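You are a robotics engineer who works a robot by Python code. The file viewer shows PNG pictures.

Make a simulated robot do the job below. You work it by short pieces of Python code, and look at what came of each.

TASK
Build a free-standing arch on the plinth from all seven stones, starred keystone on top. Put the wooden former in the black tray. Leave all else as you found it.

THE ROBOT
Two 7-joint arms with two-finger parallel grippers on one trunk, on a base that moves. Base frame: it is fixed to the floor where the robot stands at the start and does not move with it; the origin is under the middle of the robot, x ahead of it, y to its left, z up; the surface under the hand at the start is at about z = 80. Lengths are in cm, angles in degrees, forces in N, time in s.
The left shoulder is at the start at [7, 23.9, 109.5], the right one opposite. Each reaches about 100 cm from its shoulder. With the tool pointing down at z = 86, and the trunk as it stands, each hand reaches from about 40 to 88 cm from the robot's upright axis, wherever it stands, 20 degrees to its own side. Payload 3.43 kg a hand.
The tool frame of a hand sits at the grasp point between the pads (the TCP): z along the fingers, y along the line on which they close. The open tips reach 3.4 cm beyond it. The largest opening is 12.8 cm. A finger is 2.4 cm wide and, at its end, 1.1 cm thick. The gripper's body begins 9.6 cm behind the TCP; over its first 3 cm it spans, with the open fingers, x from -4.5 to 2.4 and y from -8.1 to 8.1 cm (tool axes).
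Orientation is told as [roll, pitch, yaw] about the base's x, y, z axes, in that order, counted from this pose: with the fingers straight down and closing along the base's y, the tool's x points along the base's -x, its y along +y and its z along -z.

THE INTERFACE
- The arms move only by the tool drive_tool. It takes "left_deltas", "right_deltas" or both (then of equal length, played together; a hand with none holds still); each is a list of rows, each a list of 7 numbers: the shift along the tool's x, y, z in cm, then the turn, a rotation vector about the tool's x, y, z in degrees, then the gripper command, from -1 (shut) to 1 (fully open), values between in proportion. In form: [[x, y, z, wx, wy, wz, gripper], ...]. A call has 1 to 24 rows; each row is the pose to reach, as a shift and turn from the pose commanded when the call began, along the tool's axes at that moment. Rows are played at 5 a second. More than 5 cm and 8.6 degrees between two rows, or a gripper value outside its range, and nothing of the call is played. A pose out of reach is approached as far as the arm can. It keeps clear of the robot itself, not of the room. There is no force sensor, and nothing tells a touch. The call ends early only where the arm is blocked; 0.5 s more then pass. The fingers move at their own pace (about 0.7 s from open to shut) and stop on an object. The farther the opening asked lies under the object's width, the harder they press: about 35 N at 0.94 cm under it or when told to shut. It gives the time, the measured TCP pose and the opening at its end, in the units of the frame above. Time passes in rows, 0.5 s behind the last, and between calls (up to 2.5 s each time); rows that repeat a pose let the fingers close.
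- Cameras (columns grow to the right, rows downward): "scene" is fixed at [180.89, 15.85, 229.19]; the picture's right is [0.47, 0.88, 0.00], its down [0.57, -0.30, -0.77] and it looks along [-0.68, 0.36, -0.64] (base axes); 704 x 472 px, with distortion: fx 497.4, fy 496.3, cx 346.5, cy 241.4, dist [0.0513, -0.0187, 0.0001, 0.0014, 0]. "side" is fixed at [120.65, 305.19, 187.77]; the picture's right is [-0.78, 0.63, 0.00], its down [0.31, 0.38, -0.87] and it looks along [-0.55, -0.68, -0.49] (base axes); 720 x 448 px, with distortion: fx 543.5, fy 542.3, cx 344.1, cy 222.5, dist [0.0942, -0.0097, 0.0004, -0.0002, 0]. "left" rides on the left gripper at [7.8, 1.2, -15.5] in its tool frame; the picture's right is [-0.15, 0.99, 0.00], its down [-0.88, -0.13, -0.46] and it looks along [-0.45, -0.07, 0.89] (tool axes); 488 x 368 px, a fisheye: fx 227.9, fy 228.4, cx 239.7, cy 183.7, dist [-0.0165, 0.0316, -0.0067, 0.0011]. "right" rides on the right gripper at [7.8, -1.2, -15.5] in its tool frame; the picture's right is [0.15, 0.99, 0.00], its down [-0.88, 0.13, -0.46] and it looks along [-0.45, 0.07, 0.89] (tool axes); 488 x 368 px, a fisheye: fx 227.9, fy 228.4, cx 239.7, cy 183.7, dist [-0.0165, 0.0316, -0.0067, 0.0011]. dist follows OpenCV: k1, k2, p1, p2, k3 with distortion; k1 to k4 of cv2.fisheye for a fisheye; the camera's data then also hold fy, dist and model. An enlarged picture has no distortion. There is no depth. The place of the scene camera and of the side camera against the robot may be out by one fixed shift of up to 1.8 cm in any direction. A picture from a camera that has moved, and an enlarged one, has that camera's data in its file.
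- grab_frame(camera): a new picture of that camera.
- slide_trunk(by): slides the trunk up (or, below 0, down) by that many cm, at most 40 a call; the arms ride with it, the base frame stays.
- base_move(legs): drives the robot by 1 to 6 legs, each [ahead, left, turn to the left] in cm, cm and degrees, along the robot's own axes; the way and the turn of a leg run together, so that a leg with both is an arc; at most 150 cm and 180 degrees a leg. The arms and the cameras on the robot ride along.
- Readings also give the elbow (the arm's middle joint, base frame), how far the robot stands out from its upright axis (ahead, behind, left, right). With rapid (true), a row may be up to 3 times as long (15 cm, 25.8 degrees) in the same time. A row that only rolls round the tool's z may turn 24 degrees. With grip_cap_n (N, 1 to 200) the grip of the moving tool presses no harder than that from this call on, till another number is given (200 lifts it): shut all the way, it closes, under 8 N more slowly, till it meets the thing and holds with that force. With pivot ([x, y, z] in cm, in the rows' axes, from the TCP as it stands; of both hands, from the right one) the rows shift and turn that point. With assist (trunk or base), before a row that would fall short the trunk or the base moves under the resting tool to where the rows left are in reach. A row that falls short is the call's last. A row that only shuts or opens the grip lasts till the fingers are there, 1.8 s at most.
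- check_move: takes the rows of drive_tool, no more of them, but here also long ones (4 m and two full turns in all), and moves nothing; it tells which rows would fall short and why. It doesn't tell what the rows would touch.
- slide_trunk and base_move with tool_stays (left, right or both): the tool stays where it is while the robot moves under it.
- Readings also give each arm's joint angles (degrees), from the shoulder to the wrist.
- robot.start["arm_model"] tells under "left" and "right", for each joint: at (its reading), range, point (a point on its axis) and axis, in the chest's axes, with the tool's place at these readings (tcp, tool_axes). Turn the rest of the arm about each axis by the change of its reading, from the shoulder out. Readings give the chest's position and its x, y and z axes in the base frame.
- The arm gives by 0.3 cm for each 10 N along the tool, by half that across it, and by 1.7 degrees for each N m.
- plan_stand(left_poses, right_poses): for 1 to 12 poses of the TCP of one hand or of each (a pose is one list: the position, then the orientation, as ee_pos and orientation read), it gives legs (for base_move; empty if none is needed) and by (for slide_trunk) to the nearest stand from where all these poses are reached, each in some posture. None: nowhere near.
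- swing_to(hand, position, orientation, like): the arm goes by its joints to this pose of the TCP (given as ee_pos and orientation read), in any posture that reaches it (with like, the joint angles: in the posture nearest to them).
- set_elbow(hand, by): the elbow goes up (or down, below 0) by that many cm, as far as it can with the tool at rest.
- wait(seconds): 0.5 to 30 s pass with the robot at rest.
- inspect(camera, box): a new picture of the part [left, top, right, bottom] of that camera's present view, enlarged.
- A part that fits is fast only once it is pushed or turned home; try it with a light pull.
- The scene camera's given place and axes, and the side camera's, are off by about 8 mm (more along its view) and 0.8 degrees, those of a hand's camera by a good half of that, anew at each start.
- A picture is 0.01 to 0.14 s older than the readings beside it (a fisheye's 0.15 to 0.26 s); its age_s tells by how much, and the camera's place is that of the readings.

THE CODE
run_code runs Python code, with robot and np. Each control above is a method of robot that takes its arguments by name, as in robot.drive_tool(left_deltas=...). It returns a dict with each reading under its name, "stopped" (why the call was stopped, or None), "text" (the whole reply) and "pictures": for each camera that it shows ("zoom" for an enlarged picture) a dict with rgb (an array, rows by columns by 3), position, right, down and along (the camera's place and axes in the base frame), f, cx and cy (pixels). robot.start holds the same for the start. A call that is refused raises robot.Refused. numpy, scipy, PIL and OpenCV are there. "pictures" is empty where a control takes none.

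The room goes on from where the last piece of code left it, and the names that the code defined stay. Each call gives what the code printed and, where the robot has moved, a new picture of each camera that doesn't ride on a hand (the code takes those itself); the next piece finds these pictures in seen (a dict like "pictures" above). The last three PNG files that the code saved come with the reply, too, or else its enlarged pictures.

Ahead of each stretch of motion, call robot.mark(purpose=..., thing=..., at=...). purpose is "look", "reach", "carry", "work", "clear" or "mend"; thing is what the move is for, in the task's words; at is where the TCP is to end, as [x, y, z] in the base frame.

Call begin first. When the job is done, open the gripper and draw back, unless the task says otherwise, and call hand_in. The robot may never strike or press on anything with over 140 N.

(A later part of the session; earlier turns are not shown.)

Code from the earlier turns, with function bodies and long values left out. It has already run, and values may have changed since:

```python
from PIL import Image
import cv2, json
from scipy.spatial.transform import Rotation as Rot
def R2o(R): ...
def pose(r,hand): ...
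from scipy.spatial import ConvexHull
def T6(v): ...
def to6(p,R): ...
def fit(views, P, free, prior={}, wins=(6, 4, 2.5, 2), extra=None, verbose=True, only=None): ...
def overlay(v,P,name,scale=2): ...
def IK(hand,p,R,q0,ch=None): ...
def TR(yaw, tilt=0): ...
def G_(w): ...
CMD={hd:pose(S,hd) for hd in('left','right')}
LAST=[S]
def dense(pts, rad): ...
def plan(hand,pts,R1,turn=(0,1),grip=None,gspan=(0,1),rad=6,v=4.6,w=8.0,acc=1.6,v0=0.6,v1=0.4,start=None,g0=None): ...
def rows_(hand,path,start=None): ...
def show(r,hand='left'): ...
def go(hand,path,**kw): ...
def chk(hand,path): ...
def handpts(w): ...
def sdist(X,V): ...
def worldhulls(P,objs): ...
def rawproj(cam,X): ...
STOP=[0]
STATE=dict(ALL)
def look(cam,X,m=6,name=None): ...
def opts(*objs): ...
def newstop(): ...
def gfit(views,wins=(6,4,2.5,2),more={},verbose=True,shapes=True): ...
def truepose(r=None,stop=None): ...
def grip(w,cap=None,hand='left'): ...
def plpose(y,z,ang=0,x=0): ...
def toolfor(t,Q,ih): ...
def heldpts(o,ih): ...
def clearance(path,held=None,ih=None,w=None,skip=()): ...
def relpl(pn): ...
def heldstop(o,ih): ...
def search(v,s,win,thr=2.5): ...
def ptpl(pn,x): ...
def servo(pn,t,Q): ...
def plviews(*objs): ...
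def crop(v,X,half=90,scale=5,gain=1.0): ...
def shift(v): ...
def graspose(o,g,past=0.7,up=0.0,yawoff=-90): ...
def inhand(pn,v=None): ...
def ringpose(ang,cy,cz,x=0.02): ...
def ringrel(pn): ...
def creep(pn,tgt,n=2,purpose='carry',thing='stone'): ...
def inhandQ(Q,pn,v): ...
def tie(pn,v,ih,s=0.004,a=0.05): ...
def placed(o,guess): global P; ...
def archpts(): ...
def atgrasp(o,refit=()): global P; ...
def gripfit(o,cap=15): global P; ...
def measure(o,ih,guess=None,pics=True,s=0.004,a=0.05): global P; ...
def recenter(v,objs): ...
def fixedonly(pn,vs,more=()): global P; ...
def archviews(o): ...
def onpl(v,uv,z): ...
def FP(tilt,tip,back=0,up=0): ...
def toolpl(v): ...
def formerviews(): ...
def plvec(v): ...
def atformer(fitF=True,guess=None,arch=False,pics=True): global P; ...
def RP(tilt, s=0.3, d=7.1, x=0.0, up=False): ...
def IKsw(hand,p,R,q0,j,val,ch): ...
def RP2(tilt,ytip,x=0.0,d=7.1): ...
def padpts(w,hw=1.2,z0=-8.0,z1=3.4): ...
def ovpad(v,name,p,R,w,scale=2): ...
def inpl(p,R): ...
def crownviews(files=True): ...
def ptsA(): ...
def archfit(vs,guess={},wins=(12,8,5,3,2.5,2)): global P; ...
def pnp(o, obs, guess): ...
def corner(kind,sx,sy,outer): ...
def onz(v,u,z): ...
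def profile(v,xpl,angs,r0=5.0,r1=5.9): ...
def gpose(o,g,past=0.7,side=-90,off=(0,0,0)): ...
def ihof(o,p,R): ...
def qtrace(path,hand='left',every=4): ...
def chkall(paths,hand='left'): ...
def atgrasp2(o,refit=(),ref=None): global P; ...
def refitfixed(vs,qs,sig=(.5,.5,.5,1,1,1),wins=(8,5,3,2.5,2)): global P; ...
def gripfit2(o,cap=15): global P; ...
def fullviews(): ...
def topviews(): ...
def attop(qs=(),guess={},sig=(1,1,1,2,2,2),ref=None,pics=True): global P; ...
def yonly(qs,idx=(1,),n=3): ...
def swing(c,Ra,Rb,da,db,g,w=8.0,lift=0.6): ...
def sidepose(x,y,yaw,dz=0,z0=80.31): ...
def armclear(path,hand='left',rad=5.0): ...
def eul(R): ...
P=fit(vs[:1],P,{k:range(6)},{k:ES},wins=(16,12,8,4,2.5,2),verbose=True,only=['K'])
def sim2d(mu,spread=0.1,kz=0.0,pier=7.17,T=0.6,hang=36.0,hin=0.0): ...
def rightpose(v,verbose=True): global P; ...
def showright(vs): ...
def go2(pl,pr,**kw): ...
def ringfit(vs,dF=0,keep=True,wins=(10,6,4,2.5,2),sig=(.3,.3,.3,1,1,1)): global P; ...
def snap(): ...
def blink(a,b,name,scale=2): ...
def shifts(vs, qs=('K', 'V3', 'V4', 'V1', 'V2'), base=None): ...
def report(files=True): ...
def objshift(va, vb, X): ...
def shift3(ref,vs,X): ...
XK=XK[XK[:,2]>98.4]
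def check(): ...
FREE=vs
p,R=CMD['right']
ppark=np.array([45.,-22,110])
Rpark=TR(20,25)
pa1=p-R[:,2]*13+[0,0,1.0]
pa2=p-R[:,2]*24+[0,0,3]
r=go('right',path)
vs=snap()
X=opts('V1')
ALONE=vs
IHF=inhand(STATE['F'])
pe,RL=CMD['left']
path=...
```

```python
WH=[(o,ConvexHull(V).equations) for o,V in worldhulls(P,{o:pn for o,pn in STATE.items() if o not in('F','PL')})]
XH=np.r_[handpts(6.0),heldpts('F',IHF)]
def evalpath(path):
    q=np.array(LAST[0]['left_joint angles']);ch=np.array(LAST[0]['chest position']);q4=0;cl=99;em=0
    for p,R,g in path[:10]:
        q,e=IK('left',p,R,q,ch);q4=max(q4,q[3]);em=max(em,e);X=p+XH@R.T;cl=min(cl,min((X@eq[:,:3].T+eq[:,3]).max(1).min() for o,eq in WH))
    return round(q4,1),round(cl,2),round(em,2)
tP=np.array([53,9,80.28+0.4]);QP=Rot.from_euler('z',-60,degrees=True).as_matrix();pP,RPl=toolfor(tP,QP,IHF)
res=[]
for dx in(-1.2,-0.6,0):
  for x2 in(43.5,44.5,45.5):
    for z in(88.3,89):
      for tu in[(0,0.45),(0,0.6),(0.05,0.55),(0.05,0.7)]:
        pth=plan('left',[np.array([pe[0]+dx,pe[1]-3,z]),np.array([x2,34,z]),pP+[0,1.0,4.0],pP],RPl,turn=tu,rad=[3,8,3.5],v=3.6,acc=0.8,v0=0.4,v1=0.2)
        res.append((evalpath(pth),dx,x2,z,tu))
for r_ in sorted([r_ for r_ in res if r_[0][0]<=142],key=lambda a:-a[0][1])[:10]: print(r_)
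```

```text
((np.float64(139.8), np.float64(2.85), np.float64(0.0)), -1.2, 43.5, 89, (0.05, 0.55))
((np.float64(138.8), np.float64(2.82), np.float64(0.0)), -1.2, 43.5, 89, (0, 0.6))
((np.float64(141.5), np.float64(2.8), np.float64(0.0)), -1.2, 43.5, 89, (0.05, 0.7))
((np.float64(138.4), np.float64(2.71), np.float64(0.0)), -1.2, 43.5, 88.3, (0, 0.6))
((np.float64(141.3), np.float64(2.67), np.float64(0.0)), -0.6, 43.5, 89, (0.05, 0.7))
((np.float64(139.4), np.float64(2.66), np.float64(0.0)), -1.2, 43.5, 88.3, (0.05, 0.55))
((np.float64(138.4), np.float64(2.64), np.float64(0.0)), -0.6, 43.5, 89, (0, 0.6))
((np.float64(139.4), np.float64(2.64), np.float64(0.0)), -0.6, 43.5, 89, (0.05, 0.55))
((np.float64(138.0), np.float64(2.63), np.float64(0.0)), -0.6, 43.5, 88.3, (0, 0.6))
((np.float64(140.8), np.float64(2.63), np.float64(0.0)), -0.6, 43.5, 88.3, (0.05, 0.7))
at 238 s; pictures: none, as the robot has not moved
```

```python
path=plan('left',[np.array([pe[0]-1.6,pe[1]-3,89]),np.array([43.0,34,89]),pP+[0,1.0,4.0],pP],RPl,turn=(0.0,0.58),rad=[3,8,3.5],v=3.6,acc=0.8,v0=0.4,v1=0.2)
print(evalpath(path));clearance(path,'F',IHF,w=6.0);armclear(path)
c=robot.check_move(left_deltas=rows_('left',path))['text'];print(len(path),c)
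if c.startswith('every row is in reach') and evalpath(path)[1]>2.5:
    robot.mark(purpose='carry',thing='wooden former',at=[float(x) for x in pP])
    r=go('left',path)
    k=newstop();pn='F_%d'%STOP[0];pm,Rm=pose(r,'left');P[pn]=to6(pm+Rm@IHF[0],Rm@IHF[1]);STATE['F']=pn
    X=opts('F');vf=[look('scene',X,m=10),look('side',X,m=10),look('left',X,m=10)]
    P=fit(vf[:2],P,{pn:range(6)},{pn:(P[pn].copy(),[.4,.4,.4,1,1,1])},wins=(16,12,8,5,3,2.5),verbose=True,only=['F'])
    print(P[pn],'lowest',opts('F')[:,2].min())
    for i,v in enumerate(vf): overlay(v,P,'o%d.png'%(i+1))
```

```text
(np.float64(139.0), np.float64(2.98), np.float64(0.0))
18 rows PL:0.6/z82.9 PL:1.2/z83.5 PL:1.7/z84.0 PL:2.1/z84.1 PL:2.1/z84.1 PL:2.1/z84.2 PL:3.4/z84.2 PL:4.5/z84.2 V4:3.9/z84.3 A:5.1/z84.4 V4:7.3/z84.5 A:7.7/z84.5 A:8.0/z84.6 V4:9.2/z84.3 PL:9.3/z83.2 PL:9.1/z82.0 PL:9.4/z81.1 PL:9.5/z80.7
arm clearance [4.0, 5.0, 6.0, 6.0, 6.0, 5.0, 5.0, 6.0, 7.0, 8.0, 10.0, 11.0, 12.0, 12.0, 11.0, 11.0, 10.0, 10.0]
18 every row is in reach
t 242.4 stopped None left [51.82 10.82 85.56] [-0.5, -49.7, -59.9] open 5.99 q [76.9, 44.7, -105.0, 121.5, 37.3, -30.7, 41.6] chest [-3.67, 5.84, 119.08]
   meas-cmd [-0.03 -0.09  0.03] [ 0.15  0.22 -0.05]
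scene100  F:261/0.30
side100  F:151/0.47
F_100 [ 52.8    8.99  80.47  -0.77   0.2  -60.06] +- [0.02 0.01 0.01 0.12 0.07 0.13]
[ 52.8    8.99  80.47  -0.77   0.2  -60.06] lowest 80.42314297712616
at 242 s; pictures: scene, side, o1.png, o2.png, o3.png
```

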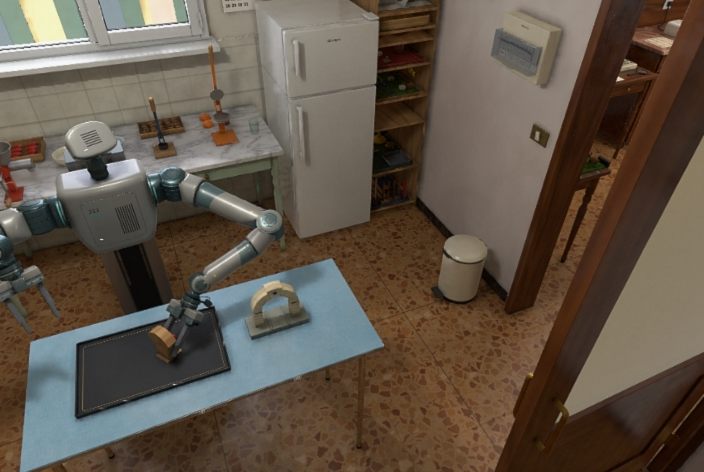

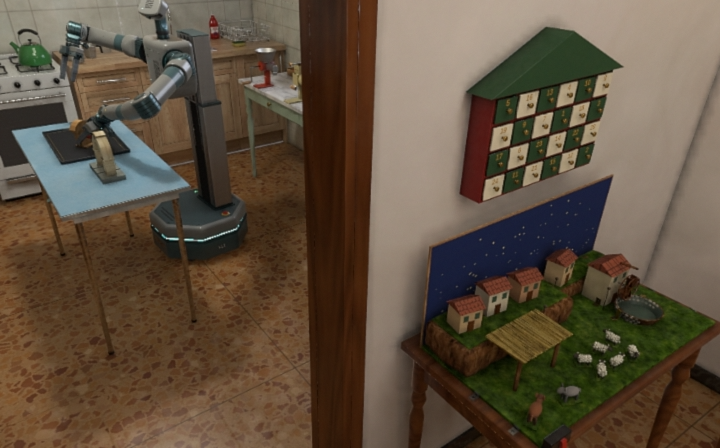

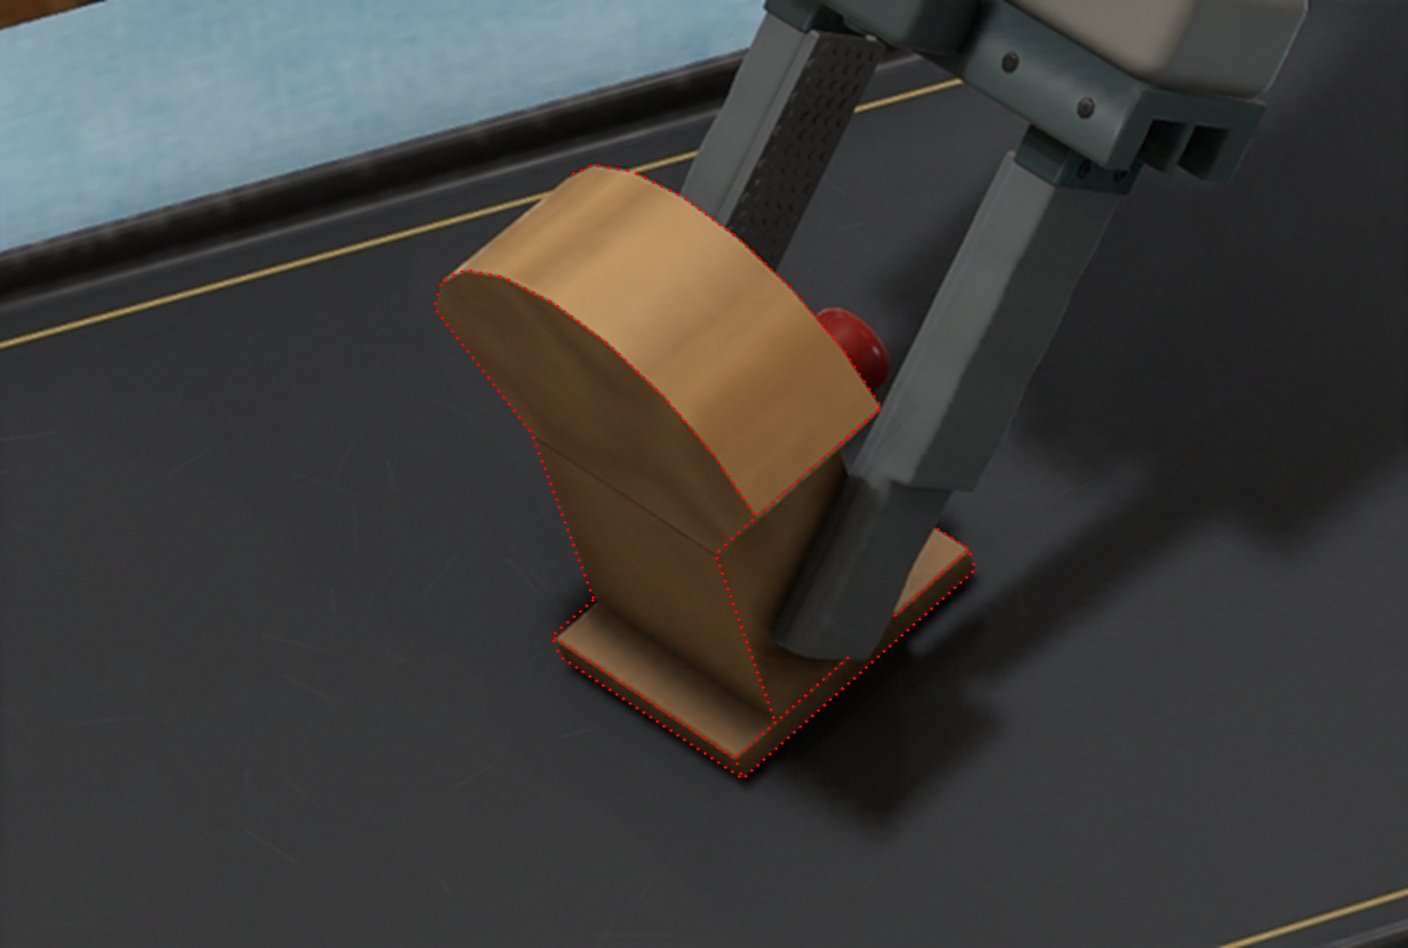

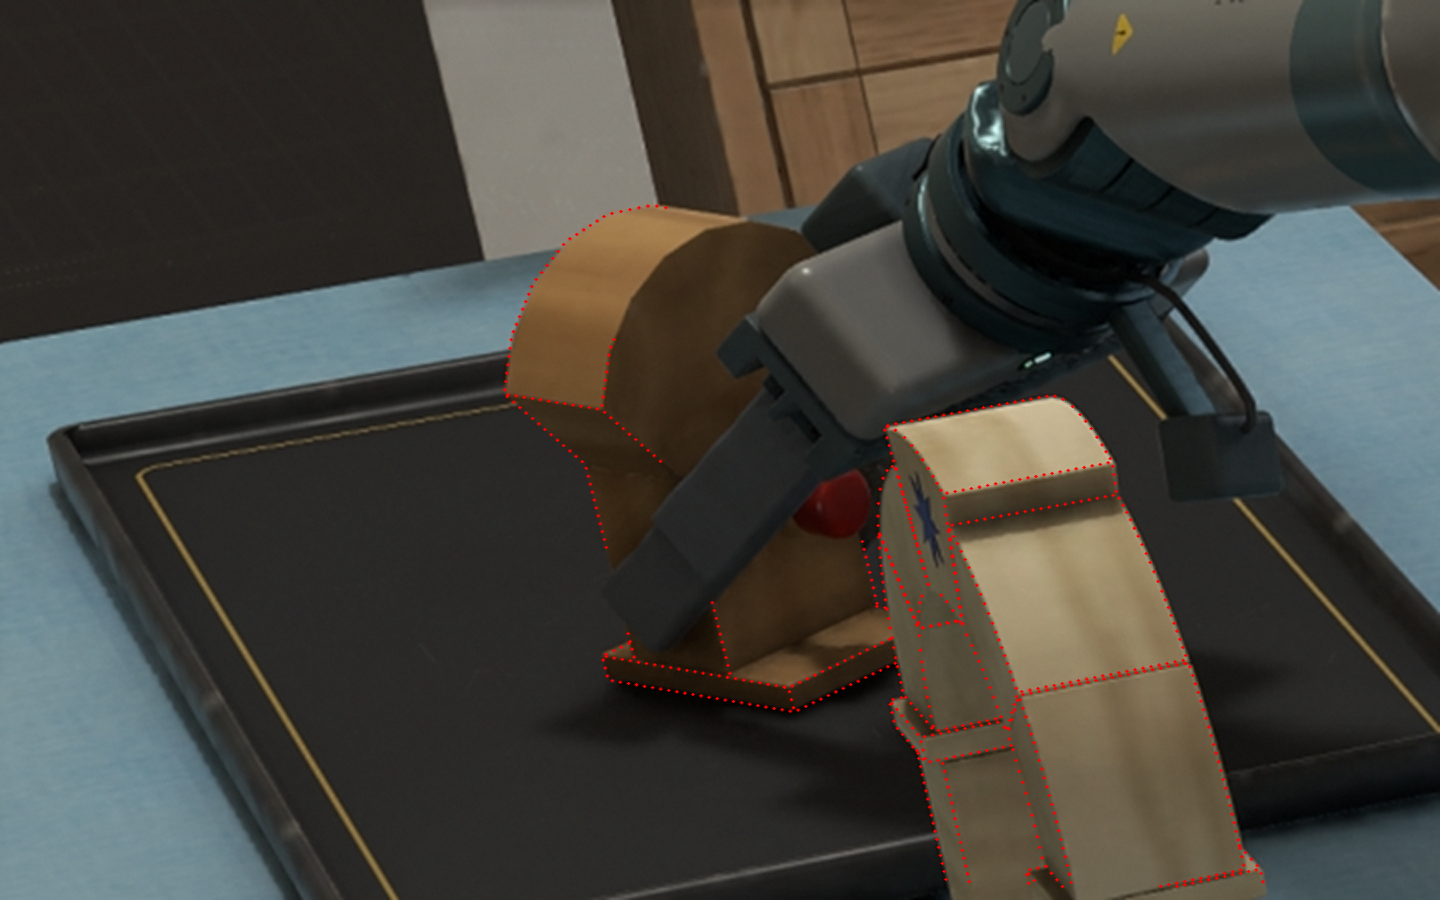

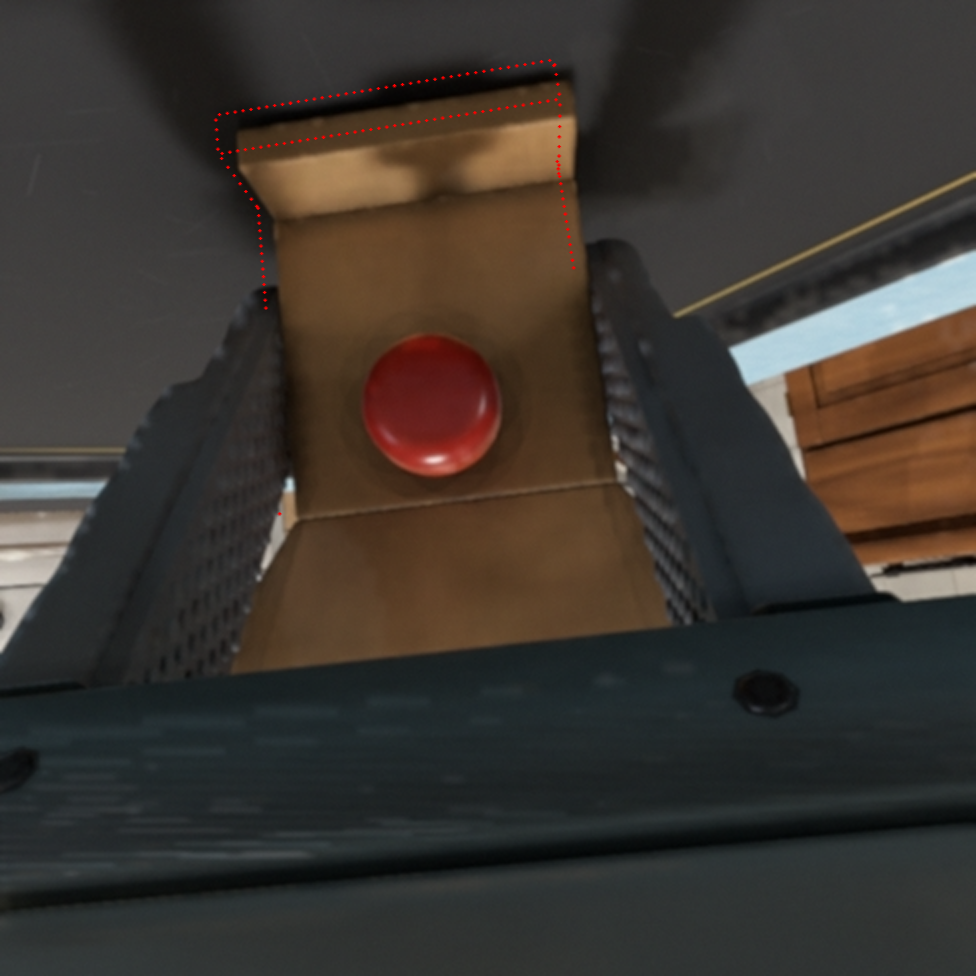

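```python
t,Q=T6(P[STATE['F']]);Qn=Rot.from_euler('z',-60.06,degrees=True).as_matrix()
p1,R1=servo(STATE['F'],np.array([t[0],t[1],80.25]),Qn);p,R=CMD['left'];print(p1-p)
pb=p1-R1[:,2]*8;pend=pb+np.array([-1.0,0.5,9.0])
ret=plan('left',[pb,pend],R1,rad=[4],v=3.5,acc=0.9,v0=0.4,v1=0.4,start=(p1,R1),g0=G_(8.2))
P[STATE['F']]=to6(np.array([t[0],t[1],80.27]),Qn)
clearance(ret);armclear(ret);c=robot.check_move(left_deltas=rows_('left',[(p1,R1,-1)]+ret))['text'];print(c);qtrace(ret,every=3)
robot.mark(purpose='carry',thing='wooden former',at=[float(x) for x in p1])
r=go('left',[(p+(p1-p)*0.7,R1,-1.0),(p1,R1,-1.0)])
robot.mark(purpose='clear',thing='wooden former',at=[float(x) for x in pend])
r=grip(8.2)
if c.startswith('every row is in reach'): r=go('left',ret)
```

```text
[-0.07 -0.02 -0.23]
9 rows F:0.9/z82.7 F:1.0/z83.8 F:0.8/z85.4 F:2.6/z88.0 F:3.4/z90.6 F:3.7/z92.8 F:3.9/z94.5 F:4.5/z95.6 F:5.0/z96.3
arm clearance [5.0, 6.0, 9.0, 11.0, 13.0, 14.0, 15.0, 16.0, 16.0]
every row is in reach
0 [51.5 11.4 85.8] [  77.   46. -105.  122.   36.  -30.   41.] 0.0 elbow [ 34.  58. 111.] wrist [ 42.  27. 101.]
3 [48.9 15.7 91.2] [  84.   54. -108.  130.   43.  -30.   38.] 0.0 elbow [ 30.  62. 116.] wrist [ 40.  31. 106.]
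6 [47.9 16.6 97.6] [  94.   57. -108.  135.   54.  -32.   35.] 0.0 elbow [ 29.  64. 120.] wrist [ 39.  32. 113.]
8 [47.7 16.7 99.4] [  97.   57. -108.  135.   58.  -33.   34.] 0.0 elbow [ 29.  64. 122.] wrist [ 39.  32. 115.]
t 243.1 stopped None left [51.79 10.83 85.3 ] [0.5, -49.8, -60.7] open 5.99 q [76.3, 44.8, -104.6, 121.7, 36.0, -31.1, 41.7] chest [-3.67, 5.84, 119.08]
   meas-cmd [ 0.01 -0.06 -0.  ] [ 0.17  0.38 -0.08]
t 243.7 stopped None left [51.89 10.81 85.08] [0.6, -50.2, -60.8] open 8.19 q [75.7, 45.0, -104.3, 121.6, 35.4, -30.9, 41.8] chest [-3.69, 5.85, 119.08]
   meas-cmd [ 0.11 -0.08 -0.22] [-0.15  0.12 -0.1 ]
t 246.1 stopped None left [47.6  16.73 99.46] [0.8, -50.2, -60.9] open 8.19 q [98.4, 56.8, -109.7, 136.1, 55.6, -32.4, 36.2] chest [-3.61, 5.86, 119.26]
   meas-cmd [-0.09  0.04  0.03] [-0.09  0.01 -0.05]
at 246 s; pictures: scene, side
```

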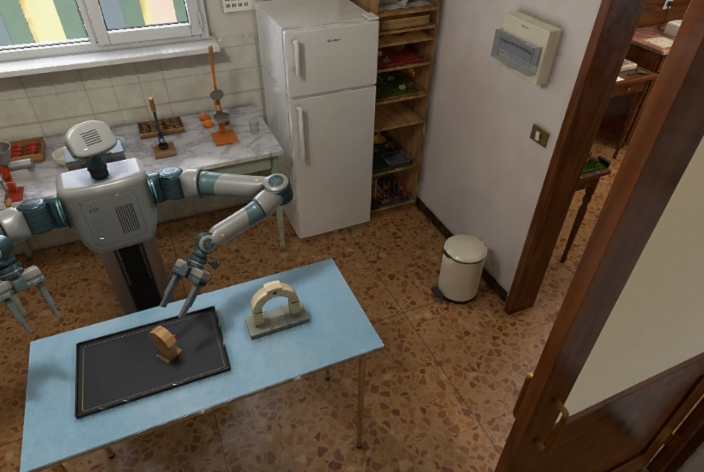

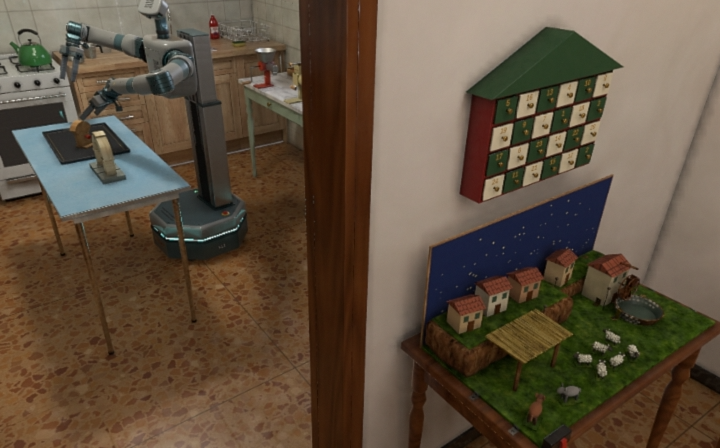

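```python
vs=snap();print('crown since it stood alone',shift3(ALONE,vs,XK)[0]);X=opts('V1');print('V1',shift3(ALONE,vs,X[X[:,2]<92.5])[0]);X=opts('V2');print('V2',shift3(ALONE,vs,X[X[:,2]<92.5])[0])
z=robot.inspect(camera='scene',box=[130,268,330,392])['pictures']['zoom'];Image.fromarray(cv2.resize(z['rgb'],None,fx=2,fy=2,interpolation=cv2.INTER_CUBIC)).save('o1.png')
z=robot.inspect(camera='side',box=[35,110,145,190])['pictures']['zoom'];Image.fromarray(cv2.resize(z['rgb'],None,fx=2,fy=2,interpolation=cv2.INTER_CUBIC)).save('o2.png')
a=robot.start['pictures']['scene'];b=robot.grab_frame(camera='scene')['pictures']['scene'];blink({'p':a},{'p':b},'o3.png')
```

```text
crown since it stood alone [ 0.  0. -0.]
V1 [0. 0. 0.]
V2 [-0. -0. -0.]
at 246 s; pictures: o1.png, o2.png, o3.png
```

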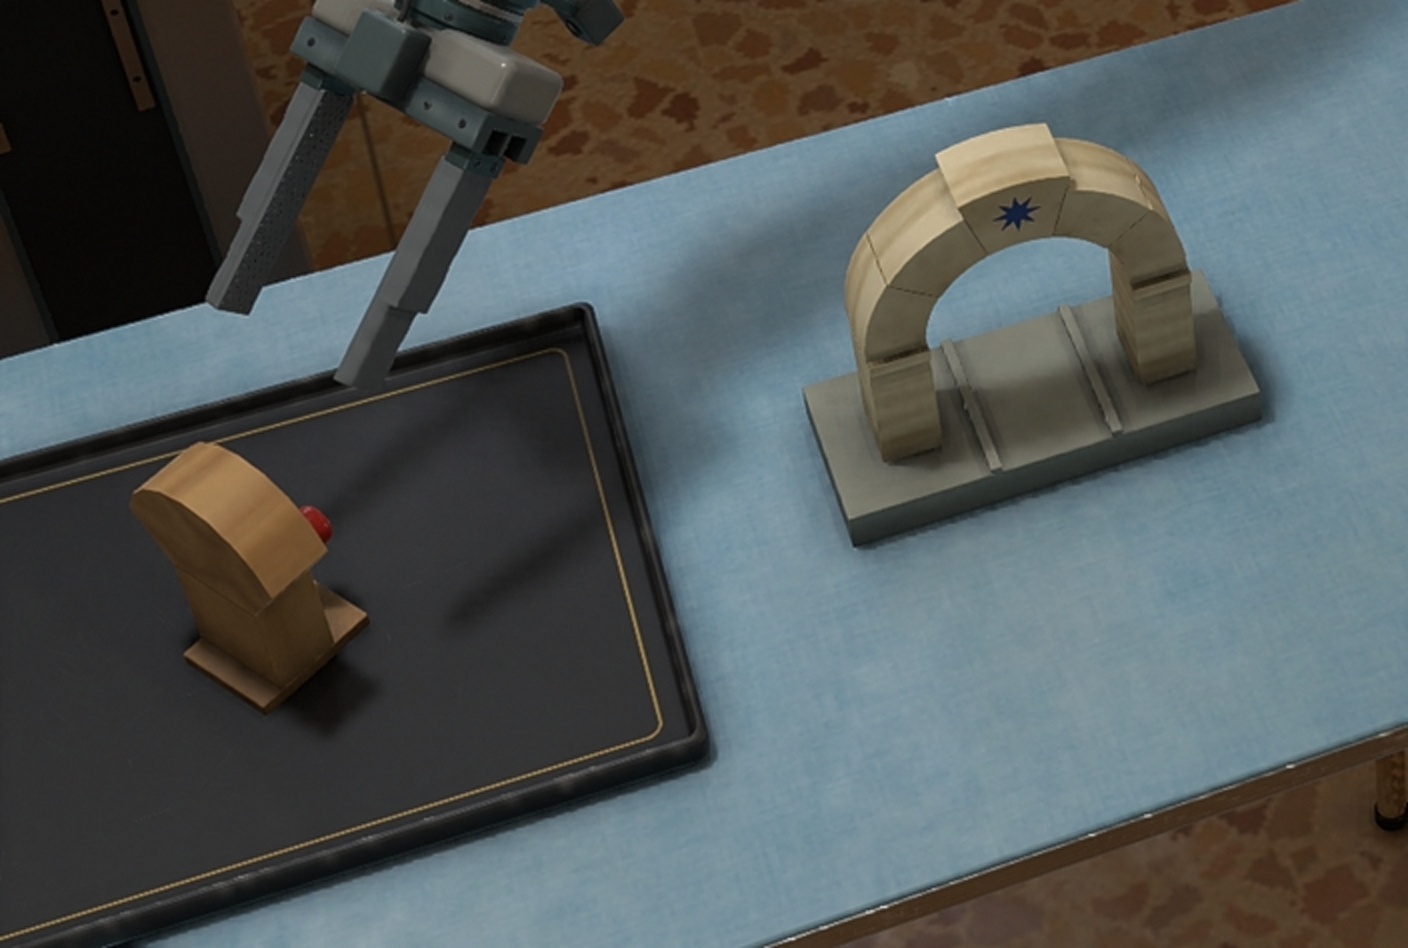

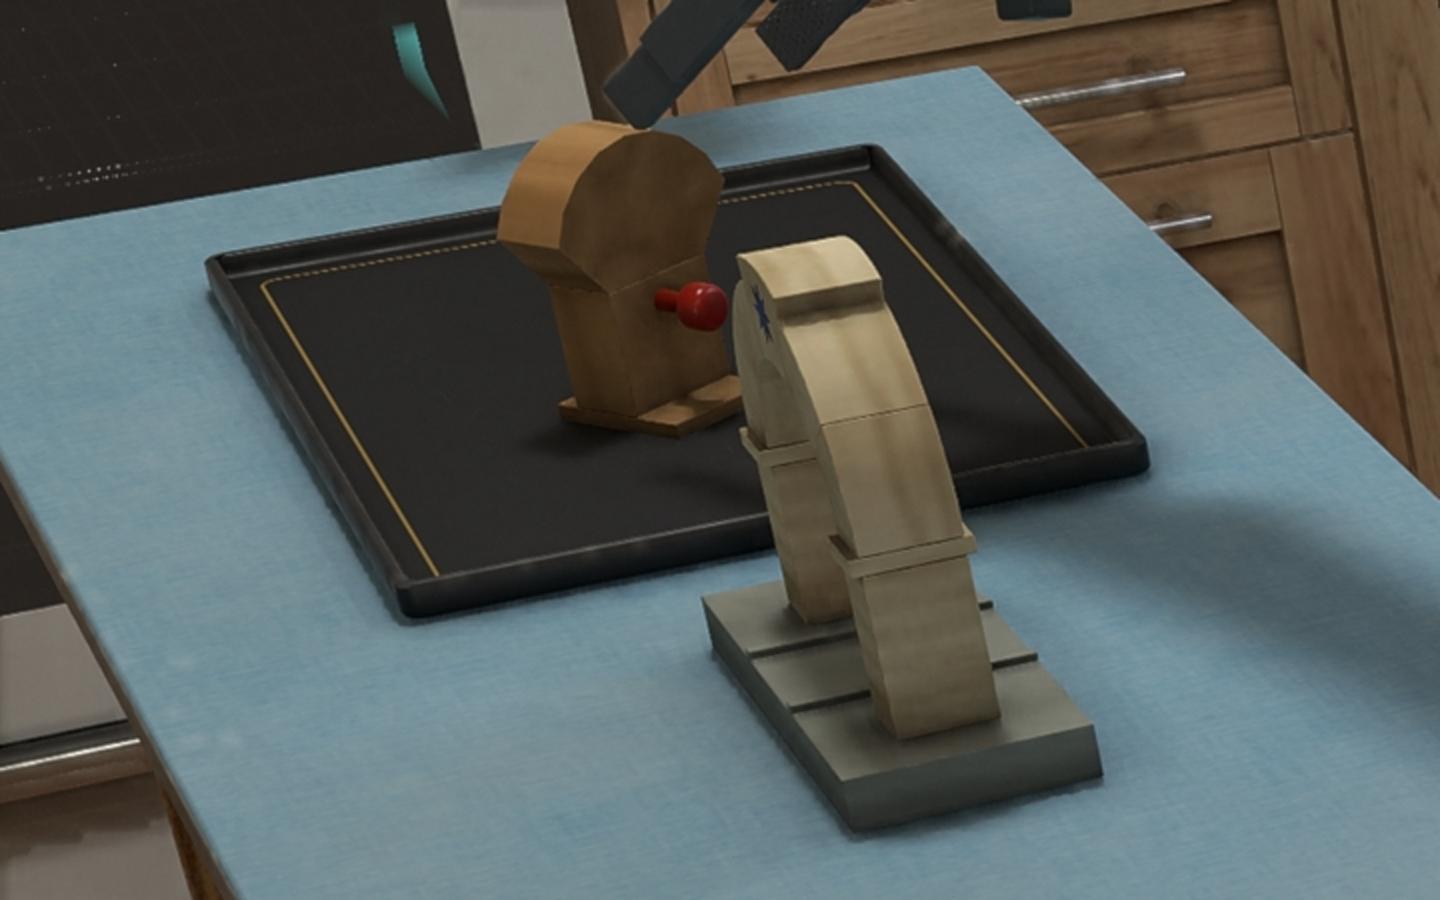

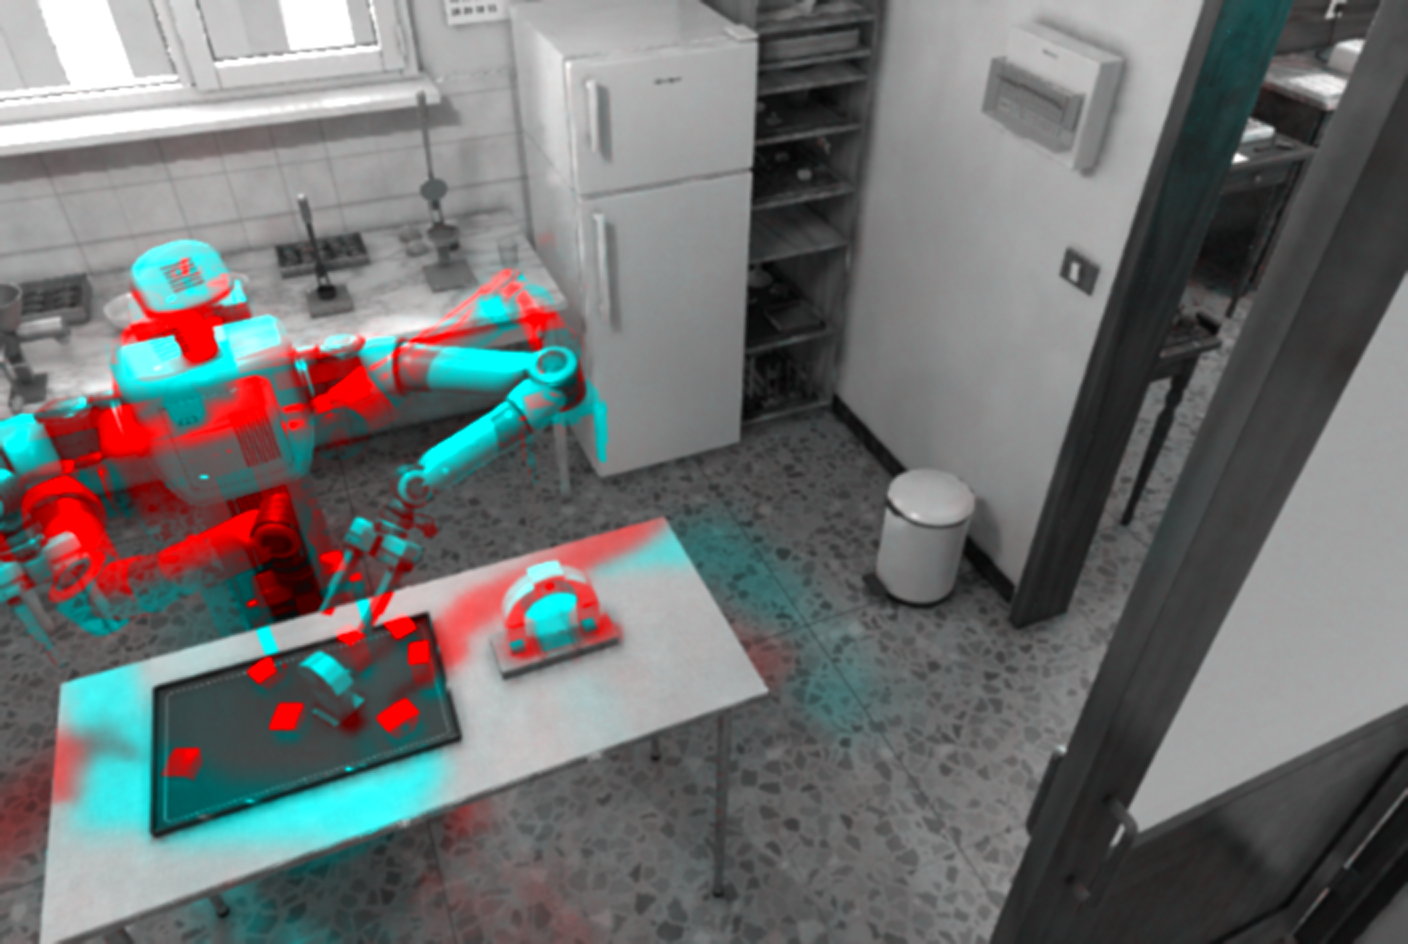

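Request:
hand_in()

```text
Handed in.
```

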